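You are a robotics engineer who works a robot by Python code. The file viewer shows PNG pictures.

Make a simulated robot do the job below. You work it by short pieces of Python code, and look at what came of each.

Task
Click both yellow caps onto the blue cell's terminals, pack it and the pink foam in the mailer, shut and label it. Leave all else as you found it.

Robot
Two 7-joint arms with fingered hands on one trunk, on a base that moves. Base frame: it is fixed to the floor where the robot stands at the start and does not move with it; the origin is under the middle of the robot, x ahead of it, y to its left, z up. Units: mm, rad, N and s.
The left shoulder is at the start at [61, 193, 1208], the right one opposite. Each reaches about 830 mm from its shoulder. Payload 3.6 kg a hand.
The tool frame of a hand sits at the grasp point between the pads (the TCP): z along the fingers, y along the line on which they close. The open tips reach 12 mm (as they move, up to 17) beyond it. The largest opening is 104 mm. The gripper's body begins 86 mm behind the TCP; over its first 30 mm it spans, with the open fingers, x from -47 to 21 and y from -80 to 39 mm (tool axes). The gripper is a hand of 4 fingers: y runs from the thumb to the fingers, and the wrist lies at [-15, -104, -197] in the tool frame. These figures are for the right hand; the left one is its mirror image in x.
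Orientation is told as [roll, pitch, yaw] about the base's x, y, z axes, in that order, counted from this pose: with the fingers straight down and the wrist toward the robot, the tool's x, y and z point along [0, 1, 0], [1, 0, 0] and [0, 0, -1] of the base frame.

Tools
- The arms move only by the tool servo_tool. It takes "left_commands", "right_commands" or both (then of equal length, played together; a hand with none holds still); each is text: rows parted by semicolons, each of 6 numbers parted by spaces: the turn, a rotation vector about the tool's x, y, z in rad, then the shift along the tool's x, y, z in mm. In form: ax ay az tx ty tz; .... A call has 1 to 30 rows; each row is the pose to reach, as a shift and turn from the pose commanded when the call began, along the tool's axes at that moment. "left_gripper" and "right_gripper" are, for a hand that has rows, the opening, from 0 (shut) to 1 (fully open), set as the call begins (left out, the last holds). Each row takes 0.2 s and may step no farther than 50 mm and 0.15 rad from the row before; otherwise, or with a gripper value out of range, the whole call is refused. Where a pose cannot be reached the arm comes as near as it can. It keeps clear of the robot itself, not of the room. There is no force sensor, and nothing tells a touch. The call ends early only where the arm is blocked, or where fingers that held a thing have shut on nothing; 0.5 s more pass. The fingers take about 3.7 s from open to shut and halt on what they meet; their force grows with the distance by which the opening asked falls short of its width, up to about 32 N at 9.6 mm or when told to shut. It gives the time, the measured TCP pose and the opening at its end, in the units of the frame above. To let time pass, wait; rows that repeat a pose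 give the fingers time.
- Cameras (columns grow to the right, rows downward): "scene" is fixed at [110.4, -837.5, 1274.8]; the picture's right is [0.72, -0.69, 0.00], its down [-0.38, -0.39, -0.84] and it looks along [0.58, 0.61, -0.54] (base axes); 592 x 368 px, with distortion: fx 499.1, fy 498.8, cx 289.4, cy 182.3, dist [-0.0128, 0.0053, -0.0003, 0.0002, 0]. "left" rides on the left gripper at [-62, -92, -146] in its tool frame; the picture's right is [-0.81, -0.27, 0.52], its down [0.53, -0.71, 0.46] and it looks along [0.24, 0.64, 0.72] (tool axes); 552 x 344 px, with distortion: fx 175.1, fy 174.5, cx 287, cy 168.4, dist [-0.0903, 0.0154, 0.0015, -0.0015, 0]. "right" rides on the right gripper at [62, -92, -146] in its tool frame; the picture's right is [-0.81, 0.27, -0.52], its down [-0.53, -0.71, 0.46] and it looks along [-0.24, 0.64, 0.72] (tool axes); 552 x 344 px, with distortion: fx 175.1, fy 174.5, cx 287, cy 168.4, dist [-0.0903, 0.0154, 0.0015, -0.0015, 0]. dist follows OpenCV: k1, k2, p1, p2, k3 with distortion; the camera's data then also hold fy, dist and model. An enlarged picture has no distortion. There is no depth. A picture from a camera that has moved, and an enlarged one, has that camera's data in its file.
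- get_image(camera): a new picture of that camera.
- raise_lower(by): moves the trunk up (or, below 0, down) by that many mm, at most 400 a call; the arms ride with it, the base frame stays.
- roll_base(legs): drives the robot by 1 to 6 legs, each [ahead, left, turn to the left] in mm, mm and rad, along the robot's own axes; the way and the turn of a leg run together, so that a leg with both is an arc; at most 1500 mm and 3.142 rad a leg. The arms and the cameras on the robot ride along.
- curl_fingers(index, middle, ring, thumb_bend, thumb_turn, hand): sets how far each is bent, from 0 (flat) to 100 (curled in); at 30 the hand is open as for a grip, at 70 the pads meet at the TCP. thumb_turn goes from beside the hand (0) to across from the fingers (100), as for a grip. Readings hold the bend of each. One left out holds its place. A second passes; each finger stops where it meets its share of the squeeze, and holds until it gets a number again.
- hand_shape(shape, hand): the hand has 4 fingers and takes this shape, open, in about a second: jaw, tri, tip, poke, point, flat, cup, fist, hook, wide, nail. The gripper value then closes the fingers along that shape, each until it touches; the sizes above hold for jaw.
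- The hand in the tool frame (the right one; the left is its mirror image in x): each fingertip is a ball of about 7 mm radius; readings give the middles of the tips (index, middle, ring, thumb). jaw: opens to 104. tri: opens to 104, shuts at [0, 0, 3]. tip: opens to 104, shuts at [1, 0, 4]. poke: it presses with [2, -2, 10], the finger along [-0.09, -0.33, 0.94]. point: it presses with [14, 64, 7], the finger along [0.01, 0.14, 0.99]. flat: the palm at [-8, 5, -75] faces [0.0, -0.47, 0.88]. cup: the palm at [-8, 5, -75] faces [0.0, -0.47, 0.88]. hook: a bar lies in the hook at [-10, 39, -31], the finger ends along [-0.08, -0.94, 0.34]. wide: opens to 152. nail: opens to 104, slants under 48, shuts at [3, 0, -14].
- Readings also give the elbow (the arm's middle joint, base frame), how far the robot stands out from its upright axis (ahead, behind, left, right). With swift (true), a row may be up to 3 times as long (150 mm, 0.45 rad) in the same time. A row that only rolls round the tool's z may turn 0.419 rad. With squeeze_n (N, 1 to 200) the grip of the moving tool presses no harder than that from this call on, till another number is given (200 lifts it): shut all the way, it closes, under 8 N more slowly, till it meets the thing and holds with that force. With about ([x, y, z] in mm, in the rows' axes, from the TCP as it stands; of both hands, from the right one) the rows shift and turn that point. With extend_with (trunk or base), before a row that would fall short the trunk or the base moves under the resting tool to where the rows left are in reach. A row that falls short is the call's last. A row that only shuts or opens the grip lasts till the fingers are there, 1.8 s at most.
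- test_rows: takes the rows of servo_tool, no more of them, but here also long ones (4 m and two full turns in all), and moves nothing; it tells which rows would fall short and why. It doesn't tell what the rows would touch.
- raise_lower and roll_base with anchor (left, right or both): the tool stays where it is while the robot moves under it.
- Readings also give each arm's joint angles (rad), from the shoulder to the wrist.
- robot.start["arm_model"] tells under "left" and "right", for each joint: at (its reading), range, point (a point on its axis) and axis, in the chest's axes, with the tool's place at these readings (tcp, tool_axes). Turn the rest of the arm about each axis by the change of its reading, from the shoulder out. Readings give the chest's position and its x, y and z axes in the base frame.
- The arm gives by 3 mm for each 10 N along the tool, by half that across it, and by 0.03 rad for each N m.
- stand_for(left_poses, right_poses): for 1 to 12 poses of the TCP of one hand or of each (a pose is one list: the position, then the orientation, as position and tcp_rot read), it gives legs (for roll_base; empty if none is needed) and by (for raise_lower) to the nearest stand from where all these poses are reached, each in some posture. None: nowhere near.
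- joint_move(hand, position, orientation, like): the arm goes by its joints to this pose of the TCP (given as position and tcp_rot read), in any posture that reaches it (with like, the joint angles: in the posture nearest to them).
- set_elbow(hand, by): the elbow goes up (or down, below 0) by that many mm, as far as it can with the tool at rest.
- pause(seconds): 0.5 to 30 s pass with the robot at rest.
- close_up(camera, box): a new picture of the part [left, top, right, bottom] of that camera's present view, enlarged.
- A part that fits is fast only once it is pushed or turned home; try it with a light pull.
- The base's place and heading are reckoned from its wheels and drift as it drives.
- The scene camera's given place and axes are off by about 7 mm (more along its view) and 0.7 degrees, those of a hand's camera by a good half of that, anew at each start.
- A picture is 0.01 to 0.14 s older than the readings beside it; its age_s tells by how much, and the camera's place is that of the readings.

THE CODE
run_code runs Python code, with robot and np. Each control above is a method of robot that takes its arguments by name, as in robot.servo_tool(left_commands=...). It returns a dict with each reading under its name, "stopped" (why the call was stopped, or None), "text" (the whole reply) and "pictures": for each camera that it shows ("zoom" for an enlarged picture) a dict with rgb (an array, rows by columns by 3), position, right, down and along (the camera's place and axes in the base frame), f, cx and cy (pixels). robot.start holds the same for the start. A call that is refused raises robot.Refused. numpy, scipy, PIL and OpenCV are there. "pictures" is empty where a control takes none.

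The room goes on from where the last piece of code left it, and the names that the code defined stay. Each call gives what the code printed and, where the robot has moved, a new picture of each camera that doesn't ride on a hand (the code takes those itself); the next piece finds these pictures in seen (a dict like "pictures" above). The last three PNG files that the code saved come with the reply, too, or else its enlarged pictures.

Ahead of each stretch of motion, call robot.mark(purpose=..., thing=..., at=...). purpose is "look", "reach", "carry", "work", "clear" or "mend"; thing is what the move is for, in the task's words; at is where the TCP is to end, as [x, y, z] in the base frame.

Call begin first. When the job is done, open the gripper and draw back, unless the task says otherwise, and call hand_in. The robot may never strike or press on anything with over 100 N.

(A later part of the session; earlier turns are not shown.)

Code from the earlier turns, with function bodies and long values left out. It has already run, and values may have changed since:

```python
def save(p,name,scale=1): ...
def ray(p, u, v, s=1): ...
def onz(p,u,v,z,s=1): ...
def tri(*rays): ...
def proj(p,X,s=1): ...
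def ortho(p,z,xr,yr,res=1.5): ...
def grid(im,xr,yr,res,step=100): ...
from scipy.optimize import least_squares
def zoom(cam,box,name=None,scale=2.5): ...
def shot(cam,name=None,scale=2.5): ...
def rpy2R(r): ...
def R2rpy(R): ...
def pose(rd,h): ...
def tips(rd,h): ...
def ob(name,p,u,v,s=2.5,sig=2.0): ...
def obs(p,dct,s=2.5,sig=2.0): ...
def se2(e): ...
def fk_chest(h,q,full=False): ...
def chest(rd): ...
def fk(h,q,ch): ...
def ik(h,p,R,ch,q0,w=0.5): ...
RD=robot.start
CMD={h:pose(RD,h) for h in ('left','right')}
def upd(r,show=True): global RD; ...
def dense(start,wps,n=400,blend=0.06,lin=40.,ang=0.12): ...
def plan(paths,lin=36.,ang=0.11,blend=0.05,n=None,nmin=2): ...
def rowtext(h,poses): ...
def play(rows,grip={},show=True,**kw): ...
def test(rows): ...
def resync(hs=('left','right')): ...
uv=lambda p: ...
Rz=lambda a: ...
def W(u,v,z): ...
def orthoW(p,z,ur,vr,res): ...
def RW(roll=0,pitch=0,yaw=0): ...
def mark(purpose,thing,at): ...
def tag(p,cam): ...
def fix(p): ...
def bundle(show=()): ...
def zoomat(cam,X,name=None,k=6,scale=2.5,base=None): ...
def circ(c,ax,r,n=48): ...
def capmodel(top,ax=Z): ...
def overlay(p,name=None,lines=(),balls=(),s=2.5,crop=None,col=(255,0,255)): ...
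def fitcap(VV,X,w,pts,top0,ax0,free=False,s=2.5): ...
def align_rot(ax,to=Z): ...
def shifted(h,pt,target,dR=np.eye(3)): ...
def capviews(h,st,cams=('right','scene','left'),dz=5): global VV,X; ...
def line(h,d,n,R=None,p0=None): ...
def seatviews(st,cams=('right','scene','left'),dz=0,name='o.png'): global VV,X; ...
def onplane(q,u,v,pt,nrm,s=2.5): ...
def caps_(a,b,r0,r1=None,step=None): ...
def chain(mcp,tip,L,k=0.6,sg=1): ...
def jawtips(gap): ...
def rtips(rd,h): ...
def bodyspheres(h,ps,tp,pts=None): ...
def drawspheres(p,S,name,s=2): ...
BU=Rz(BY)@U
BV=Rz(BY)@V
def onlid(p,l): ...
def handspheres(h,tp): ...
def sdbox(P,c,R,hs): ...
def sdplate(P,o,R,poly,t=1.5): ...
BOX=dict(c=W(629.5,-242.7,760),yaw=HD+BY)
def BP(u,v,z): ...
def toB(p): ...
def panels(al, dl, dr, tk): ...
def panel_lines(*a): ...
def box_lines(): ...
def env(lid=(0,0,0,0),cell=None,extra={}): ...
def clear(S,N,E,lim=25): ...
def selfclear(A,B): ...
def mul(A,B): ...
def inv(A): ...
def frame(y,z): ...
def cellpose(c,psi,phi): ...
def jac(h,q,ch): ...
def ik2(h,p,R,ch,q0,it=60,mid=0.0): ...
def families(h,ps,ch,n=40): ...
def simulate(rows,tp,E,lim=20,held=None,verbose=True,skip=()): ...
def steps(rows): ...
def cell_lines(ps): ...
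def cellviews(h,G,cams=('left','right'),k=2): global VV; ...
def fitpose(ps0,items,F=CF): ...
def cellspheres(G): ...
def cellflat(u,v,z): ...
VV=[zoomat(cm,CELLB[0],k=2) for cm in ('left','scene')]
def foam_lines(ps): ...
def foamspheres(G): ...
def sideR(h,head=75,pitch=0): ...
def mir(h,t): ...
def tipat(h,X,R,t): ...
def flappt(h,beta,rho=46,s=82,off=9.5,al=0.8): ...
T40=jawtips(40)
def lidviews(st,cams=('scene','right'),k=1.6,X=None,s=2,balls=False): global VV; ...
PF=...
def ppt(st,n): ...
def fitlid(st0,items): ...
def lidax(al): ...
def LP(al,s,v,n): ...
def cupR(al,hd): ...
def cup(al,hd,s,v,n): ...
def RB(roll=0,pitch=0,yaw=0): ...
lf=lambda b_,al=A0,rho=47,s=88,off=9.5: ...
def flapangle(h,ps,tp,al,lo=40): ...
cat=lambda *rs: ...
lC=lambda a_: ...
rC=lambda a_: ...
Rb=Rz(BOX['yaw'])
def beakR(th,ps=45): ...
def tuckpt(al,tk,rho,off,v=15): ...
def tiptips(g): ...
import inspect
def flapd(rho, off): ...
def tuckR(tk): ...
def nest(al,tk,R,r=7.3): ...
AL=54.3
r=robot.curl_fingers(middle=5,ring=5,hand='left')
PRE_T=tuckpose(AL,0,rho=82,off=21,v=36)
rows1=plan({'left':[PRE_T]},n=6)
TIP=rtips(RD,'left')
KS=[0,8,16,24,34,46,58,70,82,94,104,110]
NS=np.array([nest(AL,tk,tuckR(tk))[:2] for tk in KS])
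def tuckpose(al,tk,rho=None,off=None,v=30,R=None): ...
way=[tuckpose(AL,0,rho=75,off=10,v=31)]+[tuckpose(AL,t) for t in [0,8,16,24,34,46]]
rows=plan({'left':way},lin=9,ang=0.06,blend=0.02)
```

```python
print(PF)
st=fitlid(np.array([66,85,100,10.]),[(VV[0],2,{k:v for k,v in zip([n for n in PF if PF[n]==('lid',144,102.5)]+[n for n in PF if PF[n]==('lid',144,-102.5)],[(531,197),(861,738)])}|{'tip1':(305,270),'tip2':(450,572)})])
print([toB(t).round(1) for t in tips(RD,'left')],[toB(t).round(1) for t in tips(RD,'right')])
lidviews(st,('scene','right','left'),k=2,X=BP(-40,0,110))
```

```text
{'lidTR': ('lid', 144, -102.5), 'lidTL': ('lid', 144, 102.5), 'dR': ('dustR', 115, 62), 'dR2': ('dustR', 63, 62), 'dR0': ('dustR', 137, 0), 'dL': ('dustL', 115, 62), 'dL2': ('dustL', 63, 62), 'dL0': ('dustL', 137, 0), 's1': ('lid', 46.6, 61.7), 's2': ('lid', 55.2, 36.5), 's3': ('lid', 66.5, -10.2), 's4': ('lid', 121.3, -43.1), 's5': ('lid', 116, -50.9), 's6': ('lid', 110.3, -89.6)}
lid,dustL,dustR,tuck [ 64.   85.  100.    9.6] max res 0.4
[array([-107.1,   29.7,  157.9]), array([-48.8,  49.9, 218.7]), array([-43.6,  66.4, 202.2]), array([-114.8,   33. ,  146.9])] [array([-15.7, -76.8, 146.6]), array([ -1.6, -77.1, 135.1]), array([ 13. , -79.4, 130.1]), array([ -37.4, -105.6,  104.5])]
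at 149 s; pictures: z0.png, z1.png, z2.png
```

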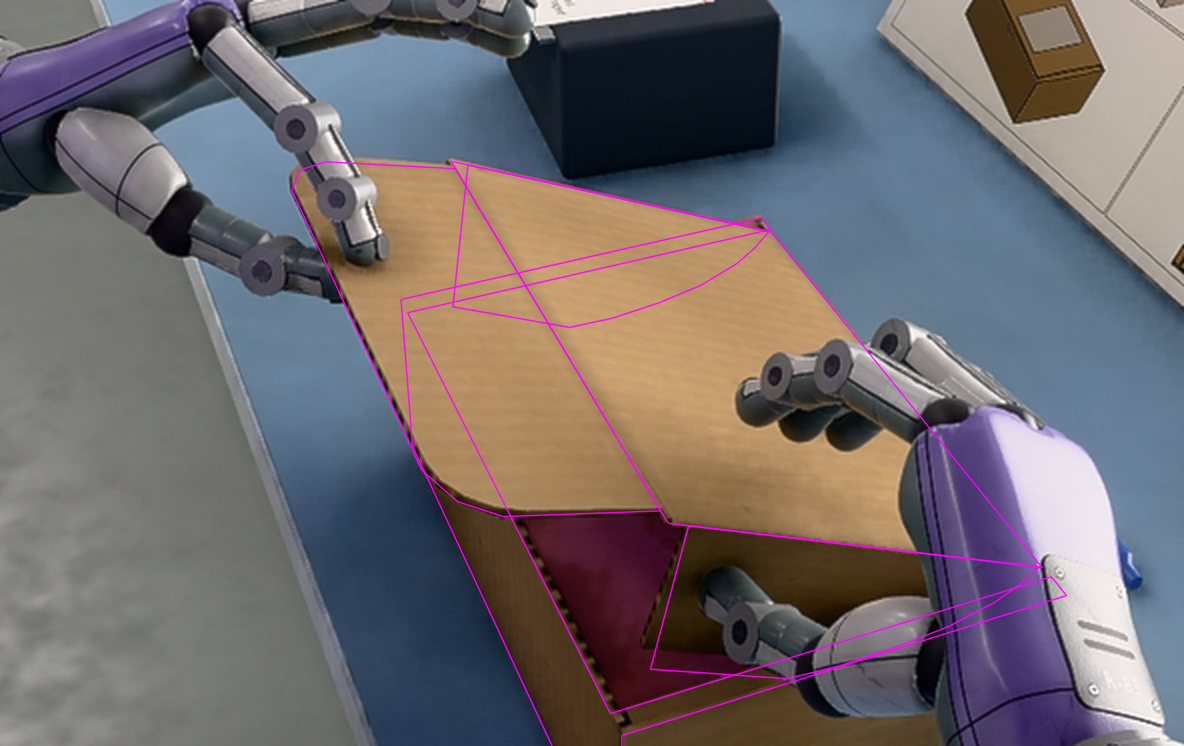

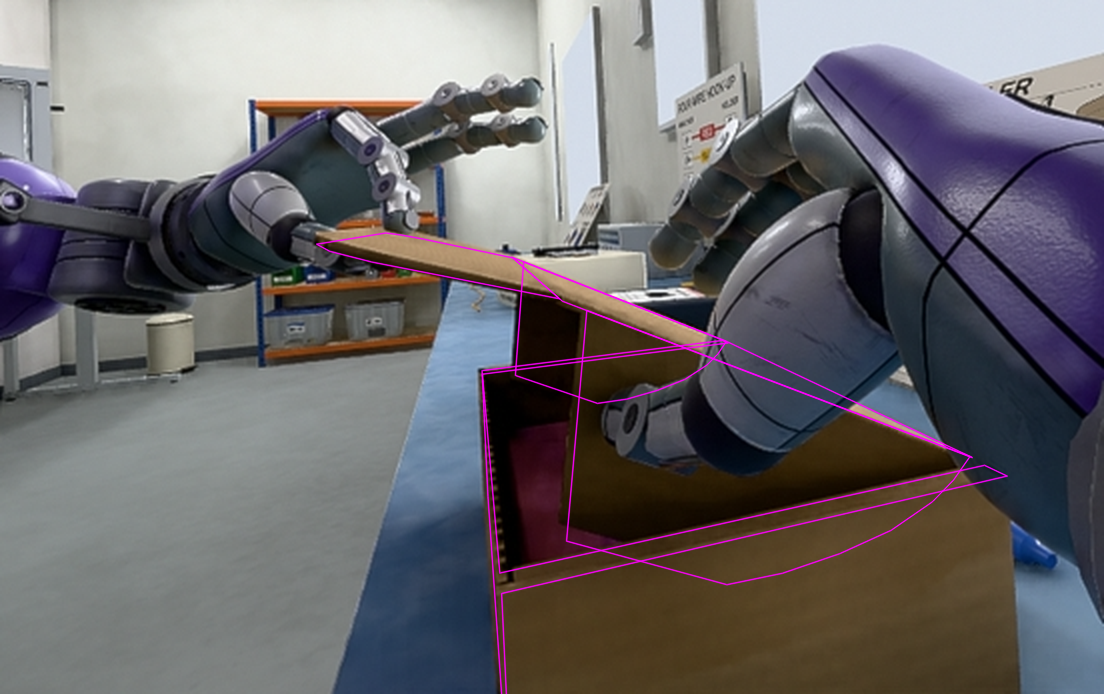

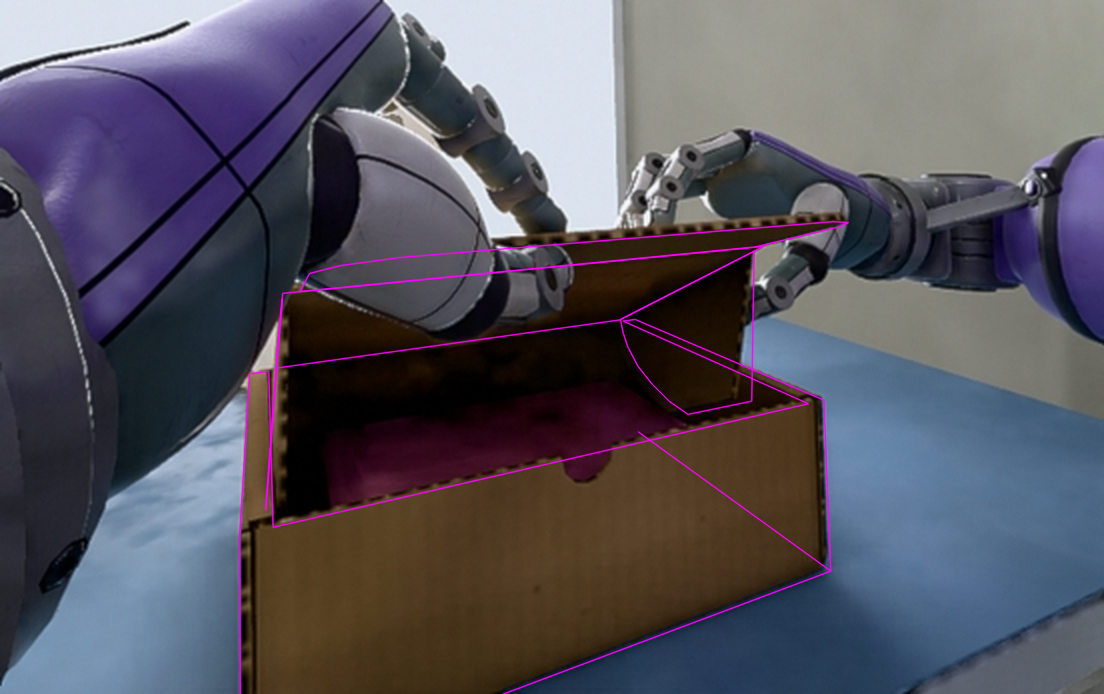

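```python
print(T40); print(RD['right_fingertips'],RD['right_bend'])
a=zoomat('left',pose(RD,'left')[0],'a.png',k=5)
b=zoomat('scene',BP(-20,-90,75),'b.png',k=5)
c=zoomat('right',pose(RD,'left')[0],'c.png',k=6)
print(robot.start['text'][:1500])
```

```text
[[  6.   27.3   3.5]
 [-11.   27.3   4. ]
 [-27.5  27.8   0. ]
 [  0.  -28.    2.5]]
[[6.1, 26.9, 3.7], [-12.1, 25.6, 4.1], [-26.9, 28.1, -0.1], [-0.2, -28.1, 2.3]] [55.0, 55.0, 54.0, 55.0, 100.0]
clock: 0.0
left_position: [485.2, -1.2, 969.2]
left_tcp_rot: [0.0, 0.0, 0.001]
left_finger_gap: 103.7
left_shape: jaw
left_bend: [30.0, 30.0, 30.0, 30.0, 97.0]
left_fingertips: [[-6.1, 58.5, 2.8], [11.1, 59.7, 4.2], [27.9, 59.8, -0.3], [-0.2, -59.7, 1.8]]
left_joint angles: [1.138, 0.141, -0.771, 2.023, 0.157, -1.965, 0.833]
left_elbow: [281.6, 214.5, 986.5]
right_position: [329.4, -354.1, 965.4]
right_tcp_rot: [-0.001, 0.0, 0.002]
right_finger_gap: 103.9
right_shape: jaw
right_bend: [30.0, 30.0, 30.0, 30.0, 97.0]
right_fingertips: [[5.4, 57.8, 2.5], [-11.7, 58.8, 4.0], [-28.4, 59.6, -0.1], [-0.1, -59.3, 1.6]]
right_joint angles: [-0.417, 1.005, 0.88, 2.499, 1.025, -1.25, 0.468]
right_elbow: [-37.1, -471.6, 1096.0]
trunk travel left (down, up): [-438.0, 98.0]
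robot x, y, heading: [-2.2, -0.7, 0.0]
stands out: [561.0, 260.0, 287.0, 542.0]
chest position: [43.0, -0.3, 1216.1]
chest axes: [[0.9094, 0.0, -0.416], [0.0, 1.0, 0.0], [0.416, 0.0, 0.9094]]
at 149 s; pictures: a.png, b.png, c.png
```

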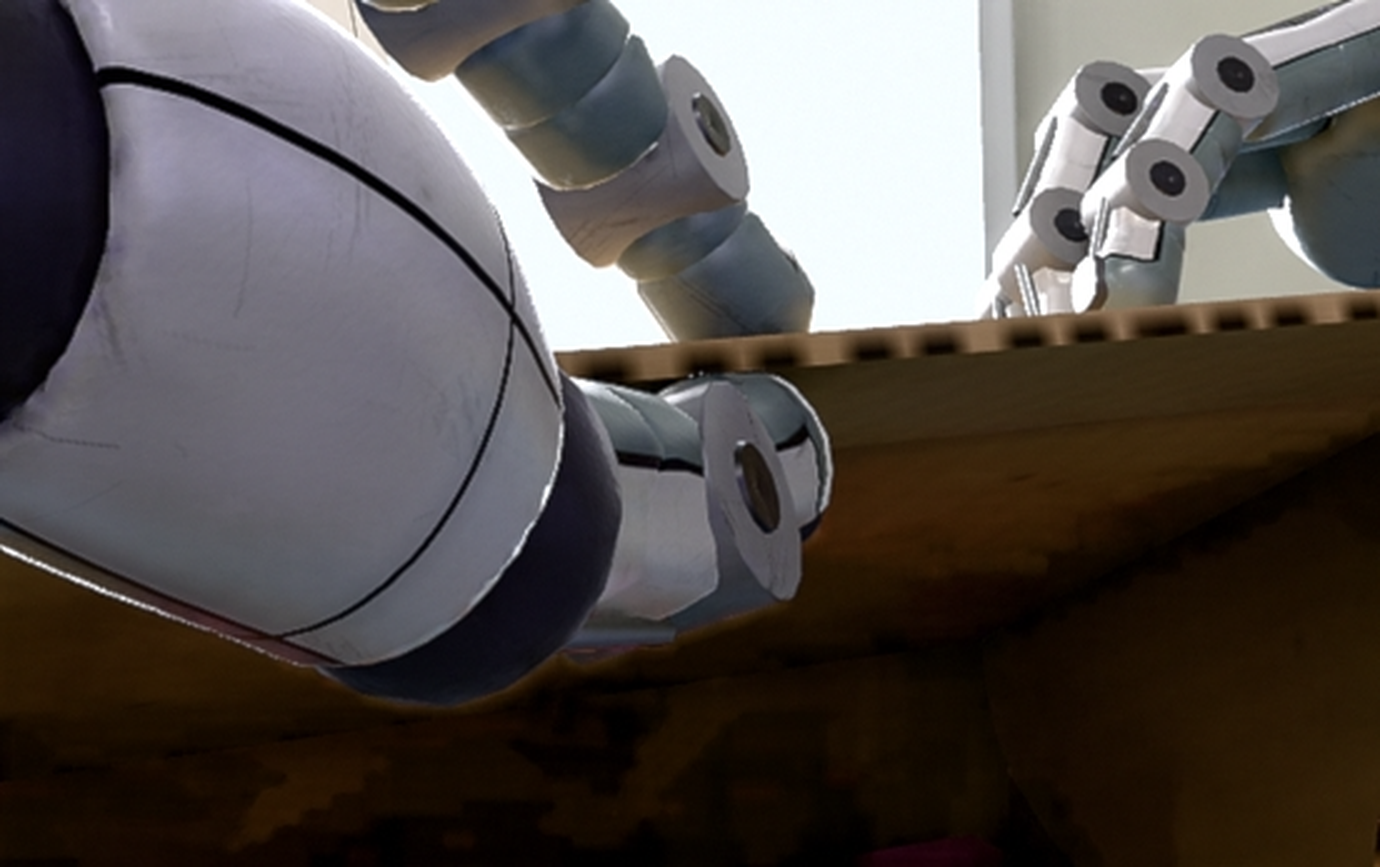

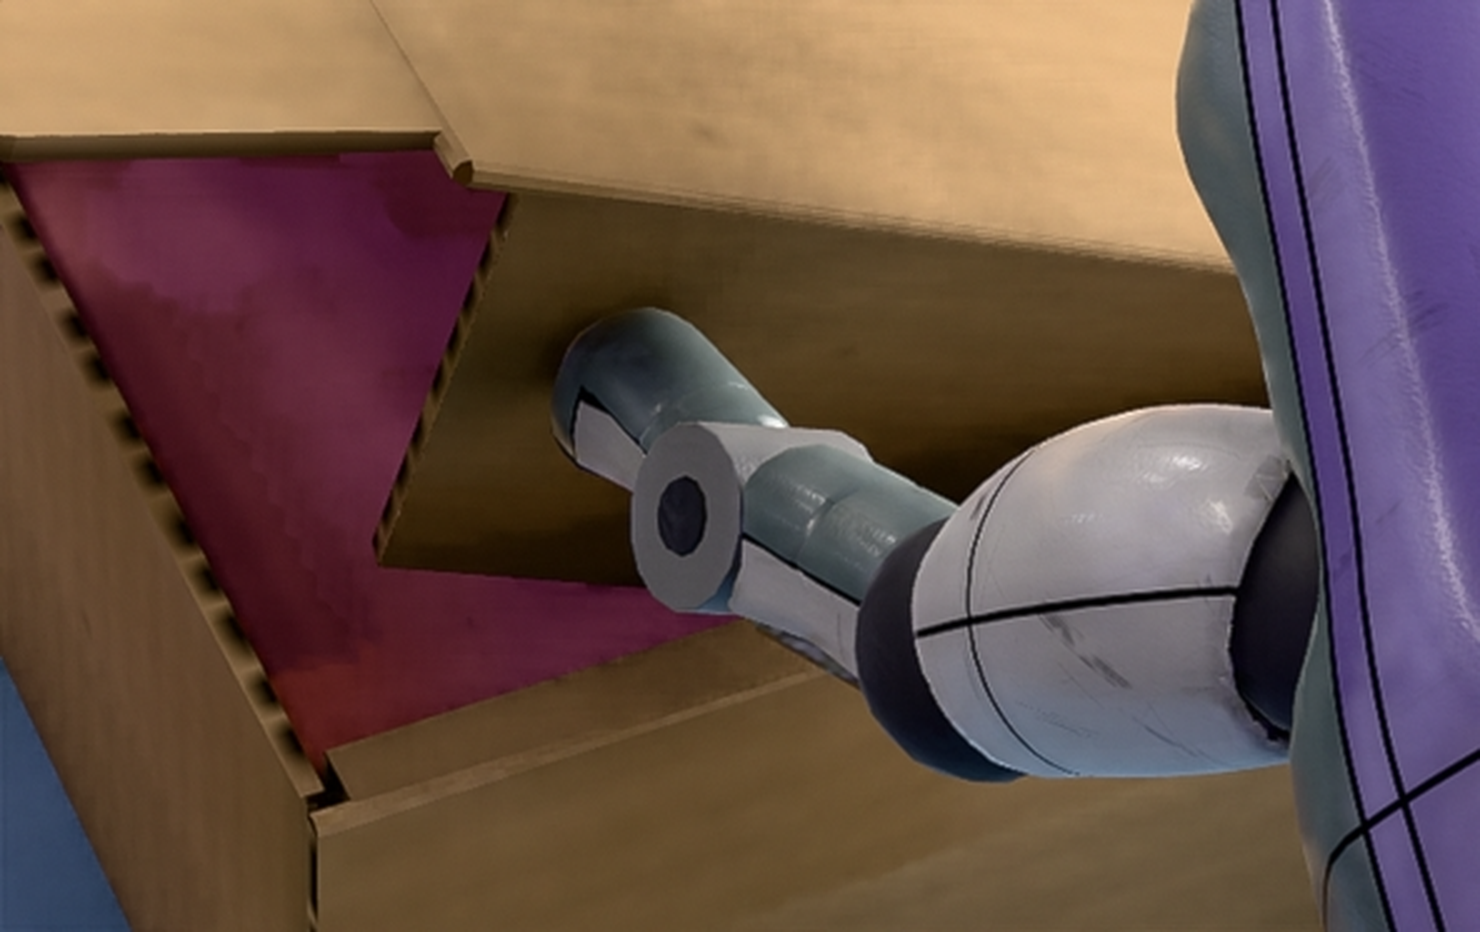

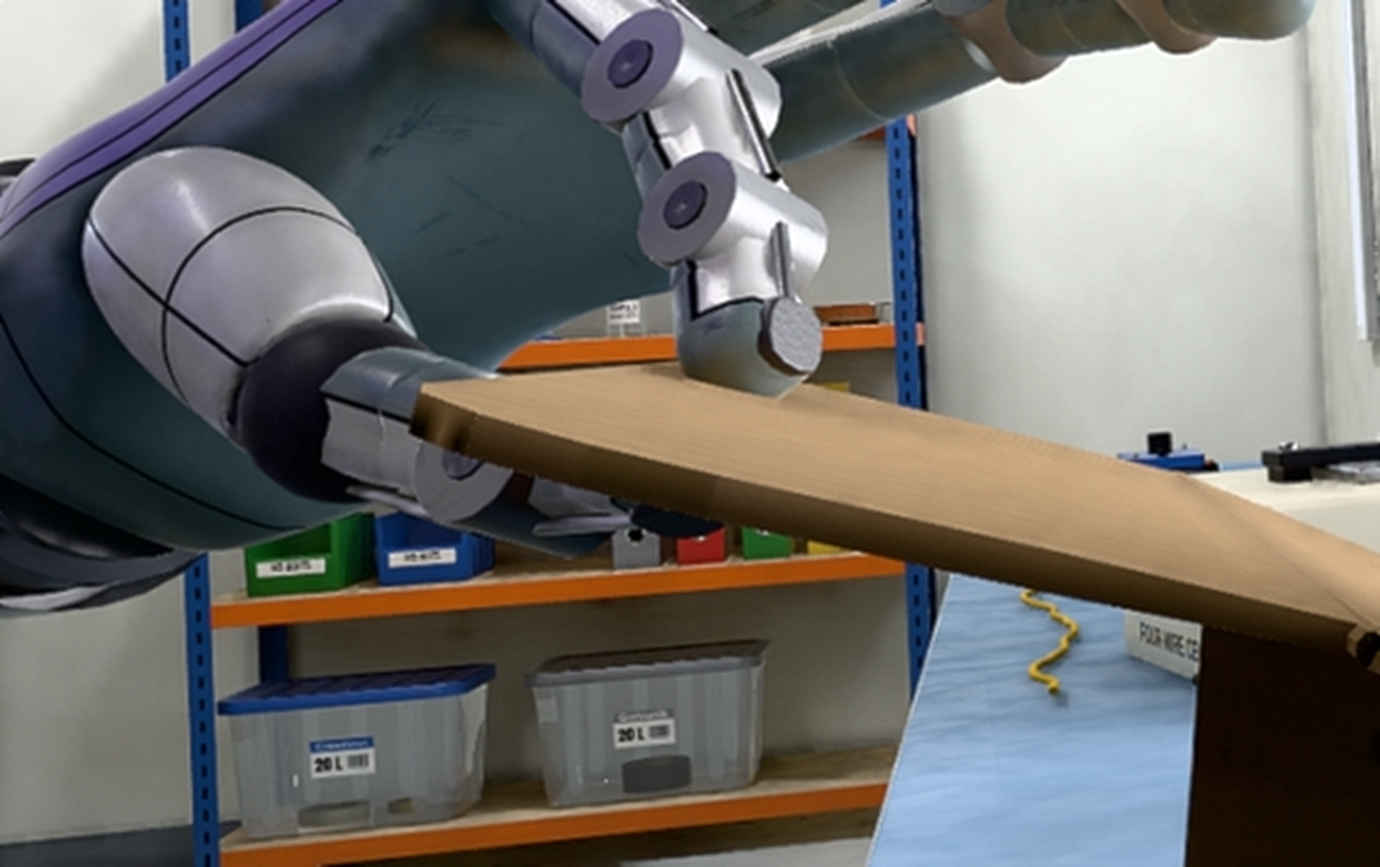

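```python
def tp2(al,A,rho,off,th,ps,v=30): return tipat('left',tuckpt(al,A-al,rho,off,v=v),beakR(th,ps),TIP[0])
print('cmd index now',toB(CMD['left'][0]+CMD['left'][1]@mir('left',TIP[0])))
o_,F_,_=panels(64,0,0,9.6)['tuck']; d_=CMD['left'][0]+CMD['left'][1]@mir('left',TIP[0])-o_; print('rho,off',d_@F_[:,0],d_@(Rb@[np.cos(np.radians(73.6)),0,np.sin(np.radians(73.6))]))
for A in (105,115,125,135,145,155): print(A,nest(64,A-64,beakR(30,44)))
way=[tp2(64,82,56,4,38,48),tp2(64,92,56.5,4.5,34,47),tp2(64,103,58,5.5,31,46),tp2(64,114,60,7,30,45),tp2(64,125,62,8,30,44)]
rows=plan({'left':way},lin=9,ang=0.06,blend=0.02); steps(rows)
simulate(rows,{},{k:f for k,f in env((64,85,107,0)).items() if k!='tuck'},30)
mark('work','mailer lid (tuck flap)',way[-1][0])
play(rows)
print(RD['left_bend'],RD['left_fingertips'])
lidviews((64,85,107,61),('scene','right','left'),k=3,X=BP(-70,10,120))
```

```text
cmd index now [-108.1   30.   154.7]
rho,off 55.156765044671644 2.6327808296127984
105 (np.float64(66.2), np.float64(8.7), np.float64(5.8), np.float64(-11.7))
115 (np.float64(64.4), 8.8, np.float64(7.8), np.float64(-10.5))
125 (np.float64(62.8), 8.8, np.float64(9.5), np.float64(-9.0))
135 (np.float64(61.4), 8.8, np.float64(10.9), np.float64(-7.2))
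145 (np.float64(60.0), 8.8, np.float64(12.0), np.float64(-5.2))
155 (np.float64(58.2), 8.8, np.float64(12.7), np.float64(-3.1))
left max step 8.3 0.056
rows 8 ik 0.1 self (124.5, 'indexD', 'indexD', 0) {'left': array([-0.18, -0.02,  0.16,  1.92,  2.2 , -0.89, -1.76])}
[(21.6, 'l:lid/ringD', 7), (21.7, 'l:lid/ringM', 7)]
left [ 402.9 -384.6  865.4] [-0.788 -1.054 -0.383] gap 8.2 err [-0.4 -0.5  3.2] [-0.012 -0.003 -0.008] q [-0.19  0.07  0.09  1.92  2.31 -0.82 -1.83]
right [ 436.6 -537.7  885.2] [ 0.949 -0.789  0.401] gap 39.5 err [-1.6 -1.1 -0.3] [-0.001 -0.001  0.003] q [ 0.7   0.26 -0.15  1.29  1.96 -1.46 -1.01]
t 150.8 chest [91.8, -350.0, 1216.4]
[66.0, 6.0, 5.0, 68.0, 100.0] [[-6.2, 10.8, 5.0], [9.8, 97.8, -12.6], [31.6, 91.4, -17.6], [-0.3, -10.8, 2.7]]
at 151 s; pictures: scene, z0.png, z1.png, z2.png
```

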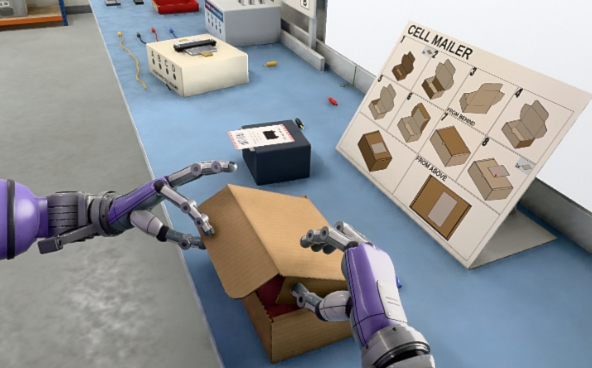

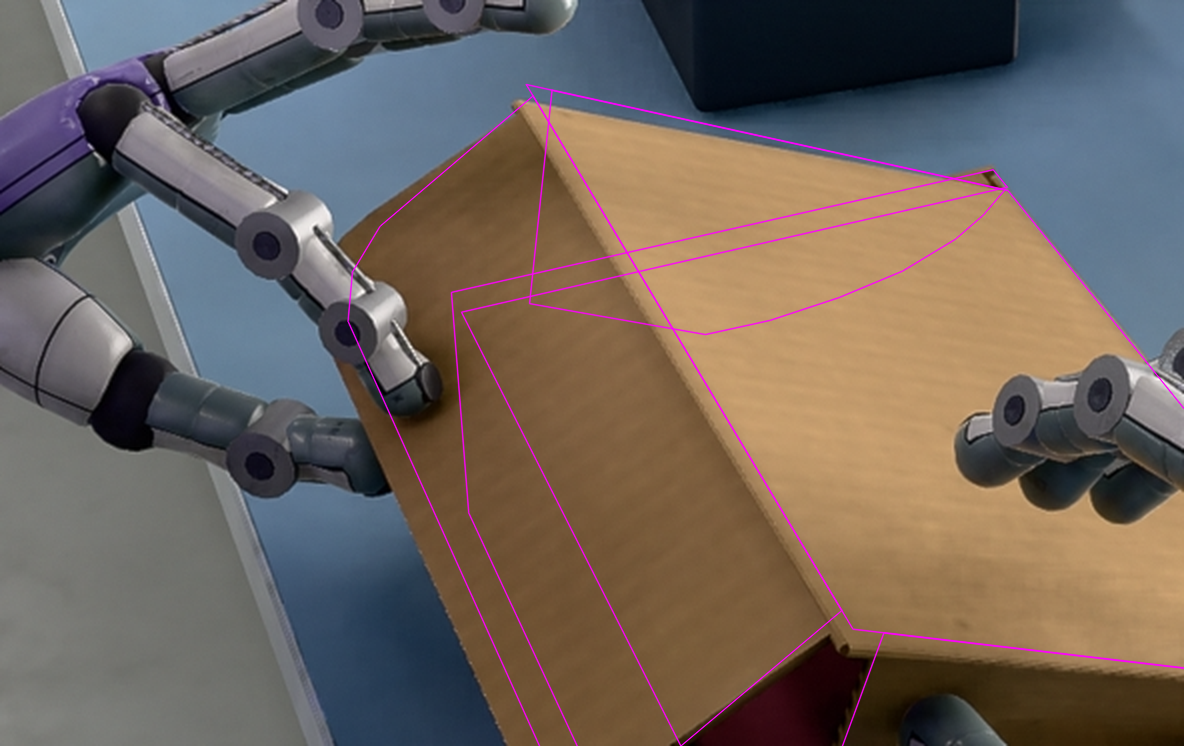

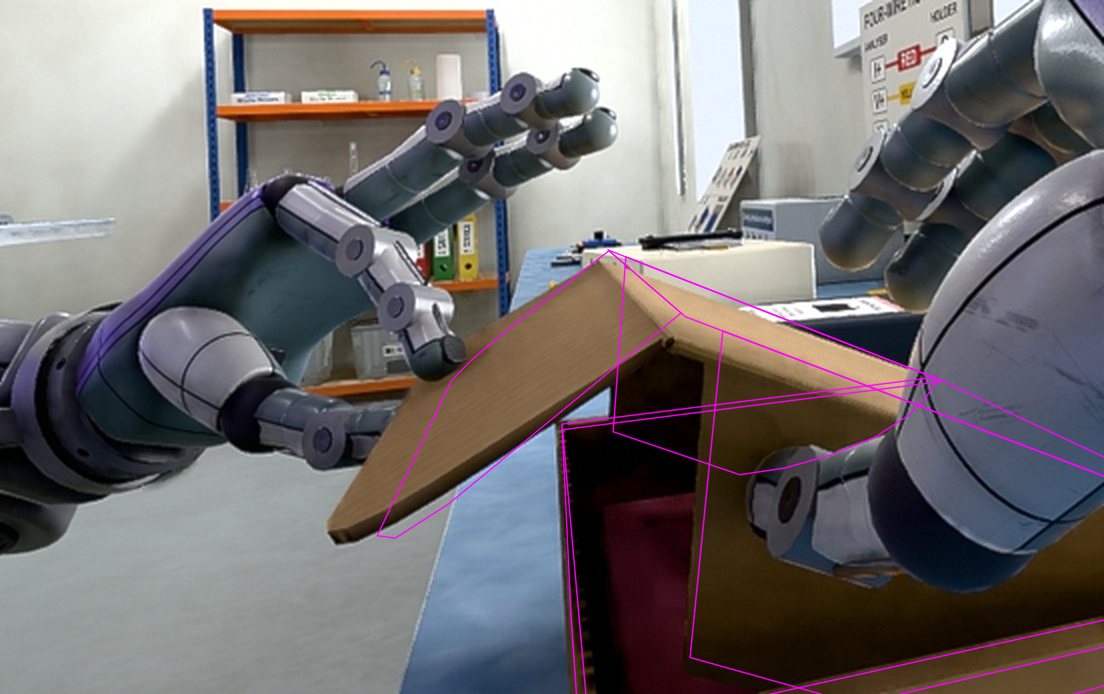

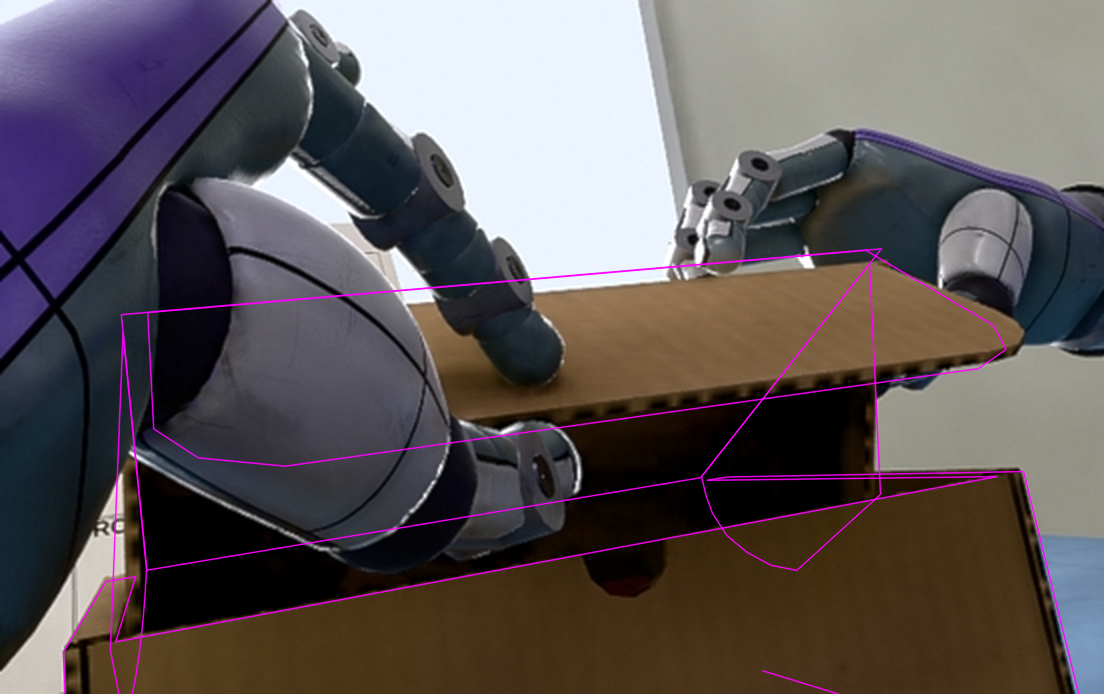

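```python
st=fitlid(np.array([66,85,107,52.]),[(VV[0],2,{'lidTL':(516,105),'lidTR':(844,649),'tip1':(420,545),'tip2':(485,688)}),(VV[1],2,{'lidTR':(668,345),'tip1':(336,533)}),(VV[2],2,{'tip1':(600,411),'tip2':(900,370)})])
def onflap(st):
    o_,F_,_=panels(*st)['tuck']; a=np.radians(st[0]+st[3]); n=Rb@[np.cos(a),0,np.sin(a)]
    for nm,t in zip('imrt',tips(RD,'left')): print(nm,toB(t).round(1),'rho,off',round((t-o_)@F_[:,0],1),round((t-o_)@n,1))
    print('crease',toB(o_).round(1),'tip',toB(o_+65*F_[:,0]).round(1))
onflap(st)
c=zoomat('right',pose(RD,'left')[0],k=6); overlay(c,'c.png',panel_lines(*st),tips(RD,'left'))
a=zoomat('left',pose(RD,'left')[0],k=5); overlay(a,'a.png',[],tips(RD,'left')[[0,3]])
```

```text
lid,dustL,dustR,tuck [ 66.1  85.  107.   52.2] max res 0.9
i [-108.    27.   115.2] rho,off 51.8 8.9
m [-66.1  51.2 191.4] rho,off -21.1 56.2
r [-59.1  70.1 179.9] rho,off -21.9 42.8
t [-116.5   32.7   95.2] rho,off 68.8 -4.7
crease [-58.1  -0.  131.9] tip [-115.4   -0.   101.1]
at 151 s; pictures: c.png, a.png
```

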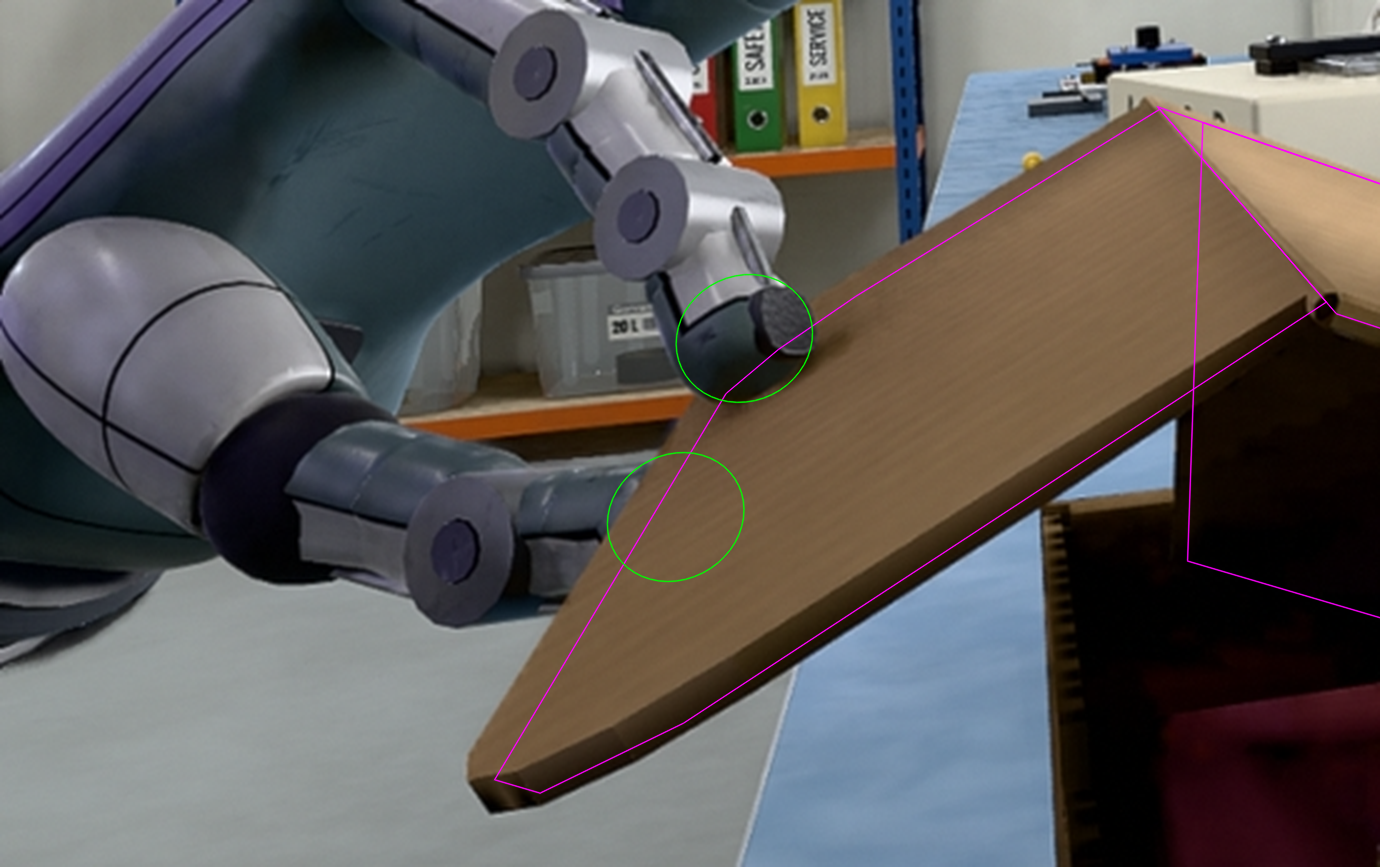

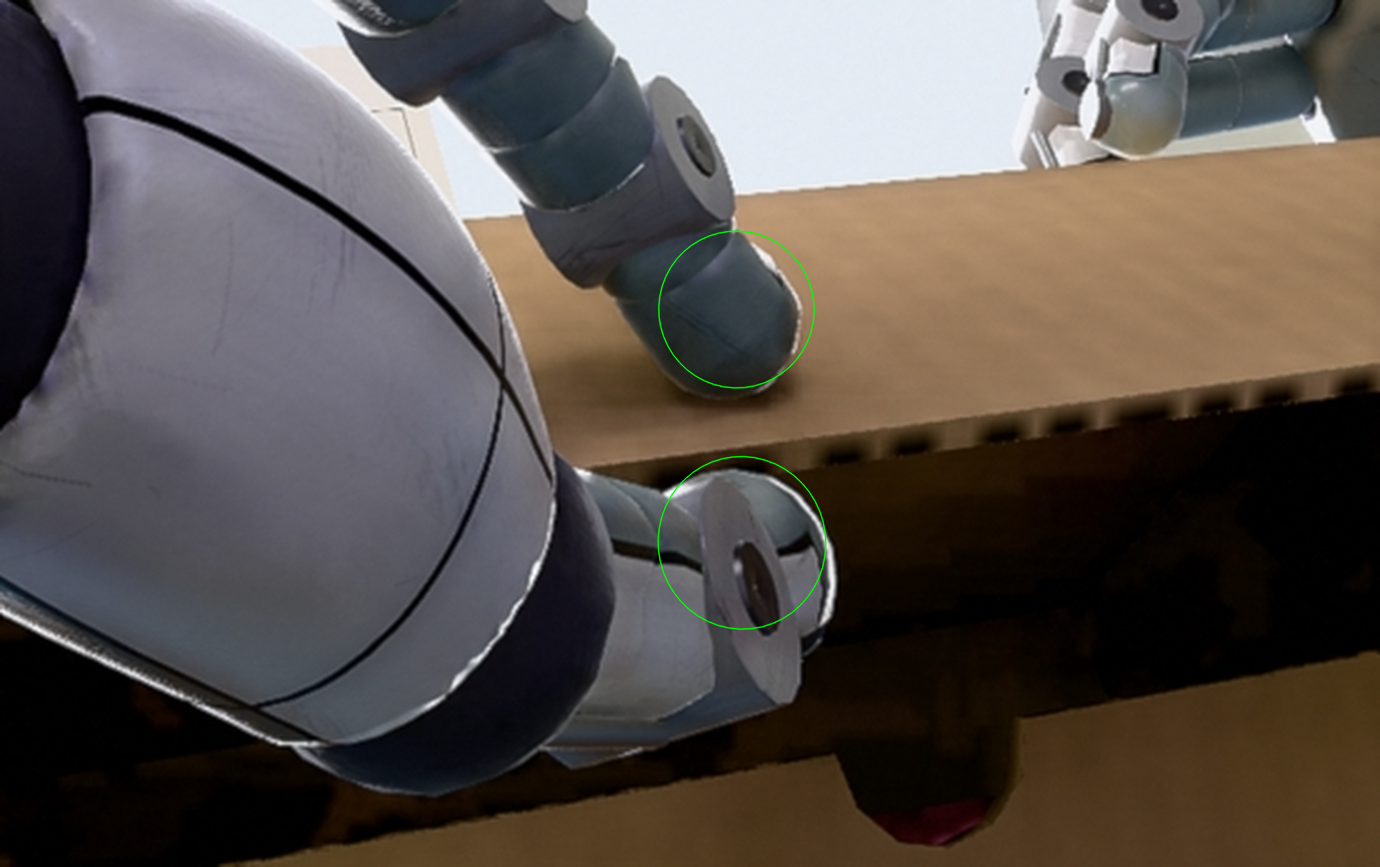

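```python
TIP=rtips(RD,'left')
way=[tp2(62.5,127,53,7,30,44),tp2(59,136,51.5,7.5,30,43),tp2(57,146,50,8,30,41),tp2(57,156,49.5,8.3,30,39),tp2(58,165,50.5,8.3,30,37)]
rows=plan({'left':way},lin=8,ang=0.06,blend=0.02); steps(rows)
simulate(rows,{},{k:f for k,f in env((58,85,107,0)).items() if k!='tuck'},30)
S,N=bodyspheres('left',way[-1],TIP); print(clear(S,N,env((58,85,107,107)),15))
mark('work','mailer lid (tuck flap)',way[-1][0])
play(rows)
print(RD['left_bend'],RD['left_fingertips'])
lidviews((58,85,107,107),('scene','right','left'),k=2.5,X=BP(-60,10,110))
```

```text
left max step 7.7 0.033
rows 7 ik 0.1 self (112.0, 'indexD', 'indexD', 5) {'left': array([-0.12, -0.04,  0.13,  1.91,  2.16, -0.76, -1.82])}
[(0.7, 'l:lid/ringM', 6), (4.6, 'l:front/thumbD', 6), (5.9, 'l:lid/ringP', 6), (7.3, 'l:lid/ringD', 6), (11.2, 'l:lid/middleM', 6), (12.1, 'l:dustL/ringM', 6), (14.2, 'l:dustL/ringP', 6), (14.9, 'l:lid/middleD', 6), (15.1, 'l:lid/middleP', 6), (15.8, 'l:front/thumbP', 6), (18.3, 'l:dustL/ringD', 6), (24.0, 'l:front/indexD', 6)]
[(-0.5, 'tuck/indexD'), (0.7, 'lid/ringM'), (0.7, 'tuck/ringM'), (3.0, 'tuck/thumbD'), (4.6, 'front/thumbD'), (5.9, 'lid/ringP'), (5.9, 'tuck/ringP'), (7.3, 'lid/ringD'), (7.3, 'tuck/ringD'), (8.6, 'tuck/indexM'), (11.2, 'lid/middleM'), (11.2, 'tuck/middleM'), (12.1, 'dustL/ringM'), (14.2, 'dustL/ringP'), (14.9, 'lid/middleD'), (14.9, 'tuck/middleD')]
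left [ 437.1 -396.4  853.3] [-0.655 -1.05  -0.39 ] gap 5.7 err [-1.4 -0.4 -0.7] [-0.005 -0.001 -0.006] q [-0.12  0.02  0.08  1.9   2.26 -0.71 -1.89]
right [ 436.8 -537.1  885.8] [ 0.951 -0.789  0.403] gap 40.5 err [-1.4 -0.5  0.3] [ 0.    -0.     0.007] q [ 0.7   0.26 -0.15  1.28  1.96 -1.46 -1.01]
t 152.7 chest [91.4, -350.0, 1218.6]
[70.0, 5.0, 4.0, 68.0, 100.0] [[-6.1, 7.3, 2.6], [9.5, 99.5, -12.7], [31.7, 92.3, -18.8], [1.1, -11.8, 3.4]]
at 153 s; pictures: scene, z0.png, z1.png, z2.png
```

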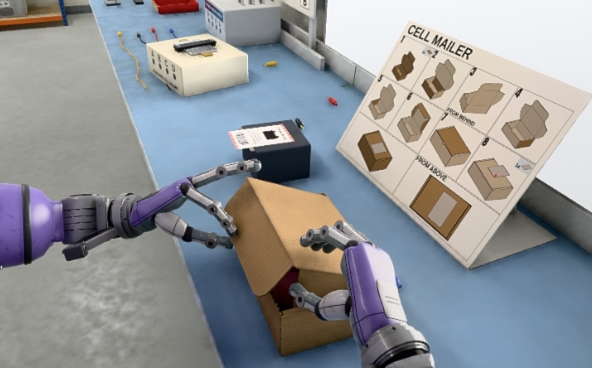

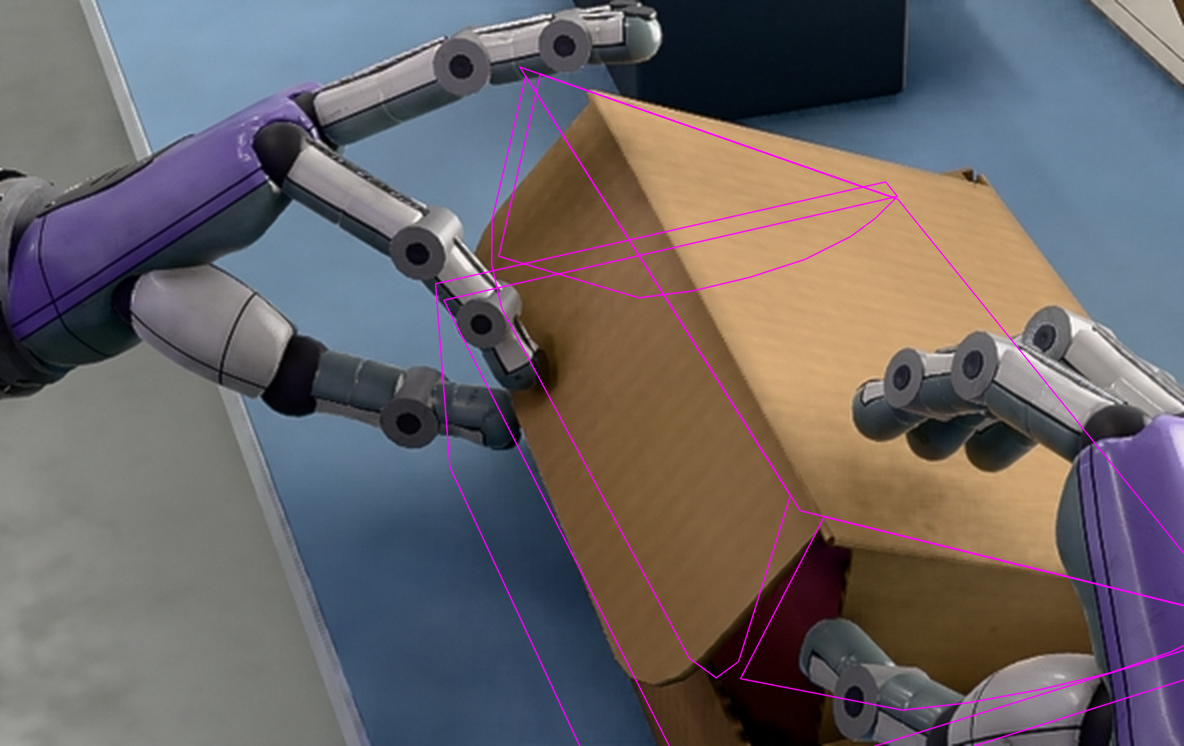

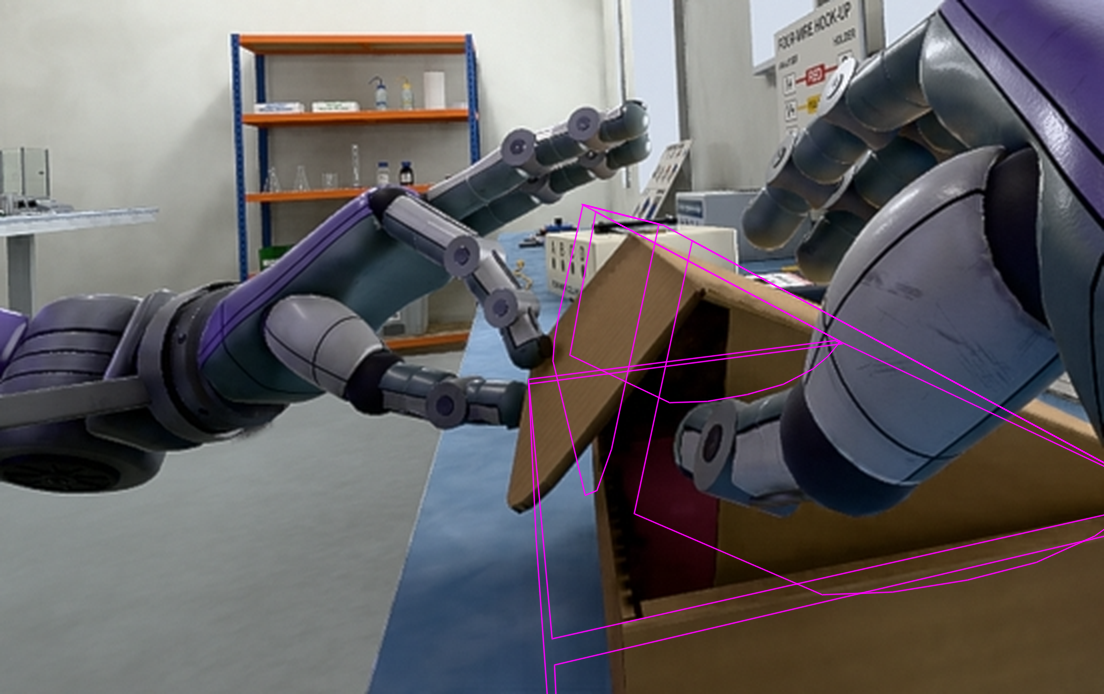

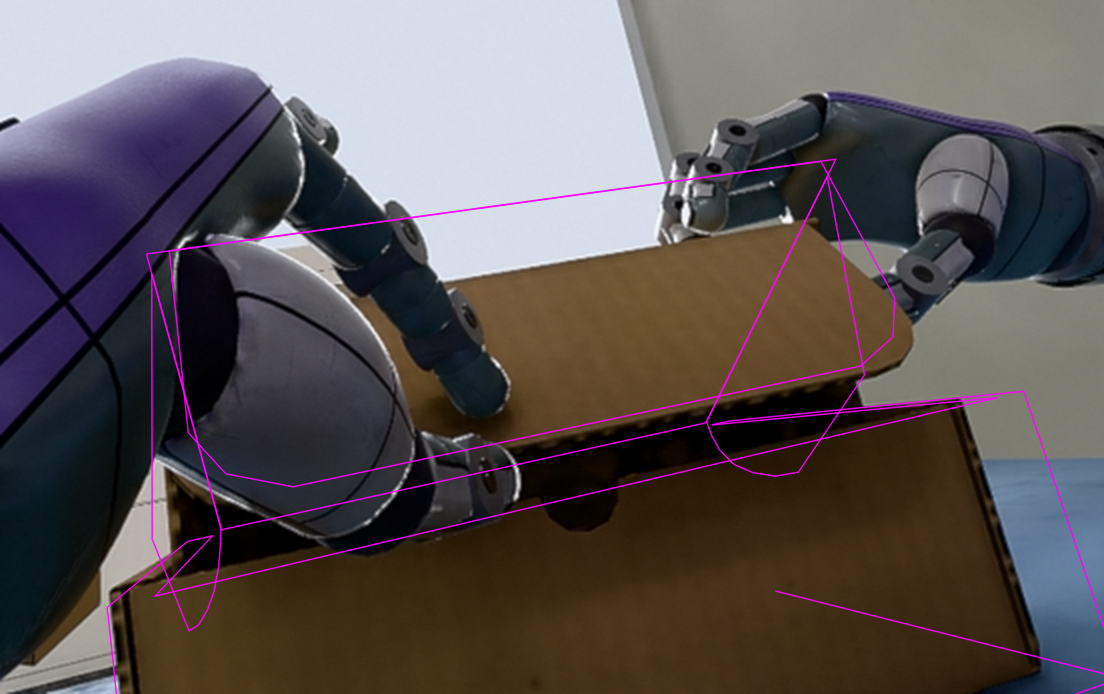

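```python
def fitall(st0,items,apply=True):
    global Rb,BU,BV
    B0=dict(BOX); R0=Rz(B0['yaw'])
    def setb(x): BOX['c']=B0['c']+R0@[x[0],x[1],0]; BOX['yaw']=B0['yaw']+x[2]/100
    def res(x):
        setb(x); s4=x[3:]; out=[]
        for p,s,d in items:
            q=fix(p)
            for n,(u,v) in d.items():
                o,dd=ray(q,u,v,s)
                if isinstance(n,str) and n.startswith('tip'): e=Rz(BOX['yaw'])[:,1]; m=np.cross(e,dd); out.append((ppt(s4,('tuck',65.5,0))-o)@m/np.linalg.norm(m))
                elif isinstance(n,str): out+=list(np.cross(ppt(s4,n)-o,dd))
                else: out+=list(np.cross(BP(*n)-o,dd))
        return np.r_[out,0.001*(s4-st0)]
    sol=least_squares(res,np.r_[0,0,0,st0].astype(float)); setb(sol.x if apply else [0,0,0]); Rb=Rz(BOX['yaw']); BU,BV=Rb[:,0],Rb[:,1]
    print('box shift',sol.x[:2].round(1),'yaw deg',np.degrees(sol.x[2]/100).round(1),'state',sol.x[3:].round(1),'max res',abs(sol.fun).max().round(1)); return sol.x[3:]
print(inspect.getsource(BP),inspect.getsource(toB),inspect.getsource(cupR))
BOX0=dict(BOX)
st=fitall(np.array([64,85,90,70.]),[(VV[0],2,{'lidTL':(592,94),'lidTR':(828,540),'tip1':(560,530),'tip2':(616,655)}),(VV[1],2,{'lidTR':(701,293),'tip1':(515,505)}),(VV[2],2,{(-75,-115,72):(962,401),(-75,-115,0):(1041,672),(-75,115,72):(110,595),'tip1':(600,429),'tip2':(850,378)})])
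onflap(st); print([toB(t).round(1) for t in tips(RD,'right')])
lidviews(st,('scene','right','left'),k=1.6,X=BP(0,-30,70))
```

```text
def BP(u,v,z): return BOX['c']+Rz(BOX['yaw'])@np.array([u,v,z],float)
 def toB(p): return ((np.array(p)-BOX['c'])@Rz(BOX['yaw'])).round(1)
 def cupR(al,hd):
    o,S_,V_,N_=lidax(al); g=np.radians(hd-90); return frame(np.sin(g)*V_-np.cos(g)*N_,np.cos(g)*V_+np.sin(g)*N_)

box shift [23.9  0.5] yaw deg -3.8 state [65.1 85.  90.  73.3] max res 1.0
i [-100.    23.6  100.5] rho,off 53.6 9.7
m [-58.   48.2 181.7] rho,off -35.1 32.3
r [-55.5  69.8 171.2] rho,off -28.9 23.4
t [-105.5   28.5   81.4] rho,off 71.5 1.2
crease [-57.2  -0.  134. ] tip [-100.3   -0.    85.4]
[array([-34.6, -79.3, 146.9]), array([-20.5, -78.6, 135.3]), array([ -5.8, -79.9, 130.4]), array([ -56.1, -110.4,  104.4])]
at 153 s; pictures: z0.png, z1.png, z2.png
```

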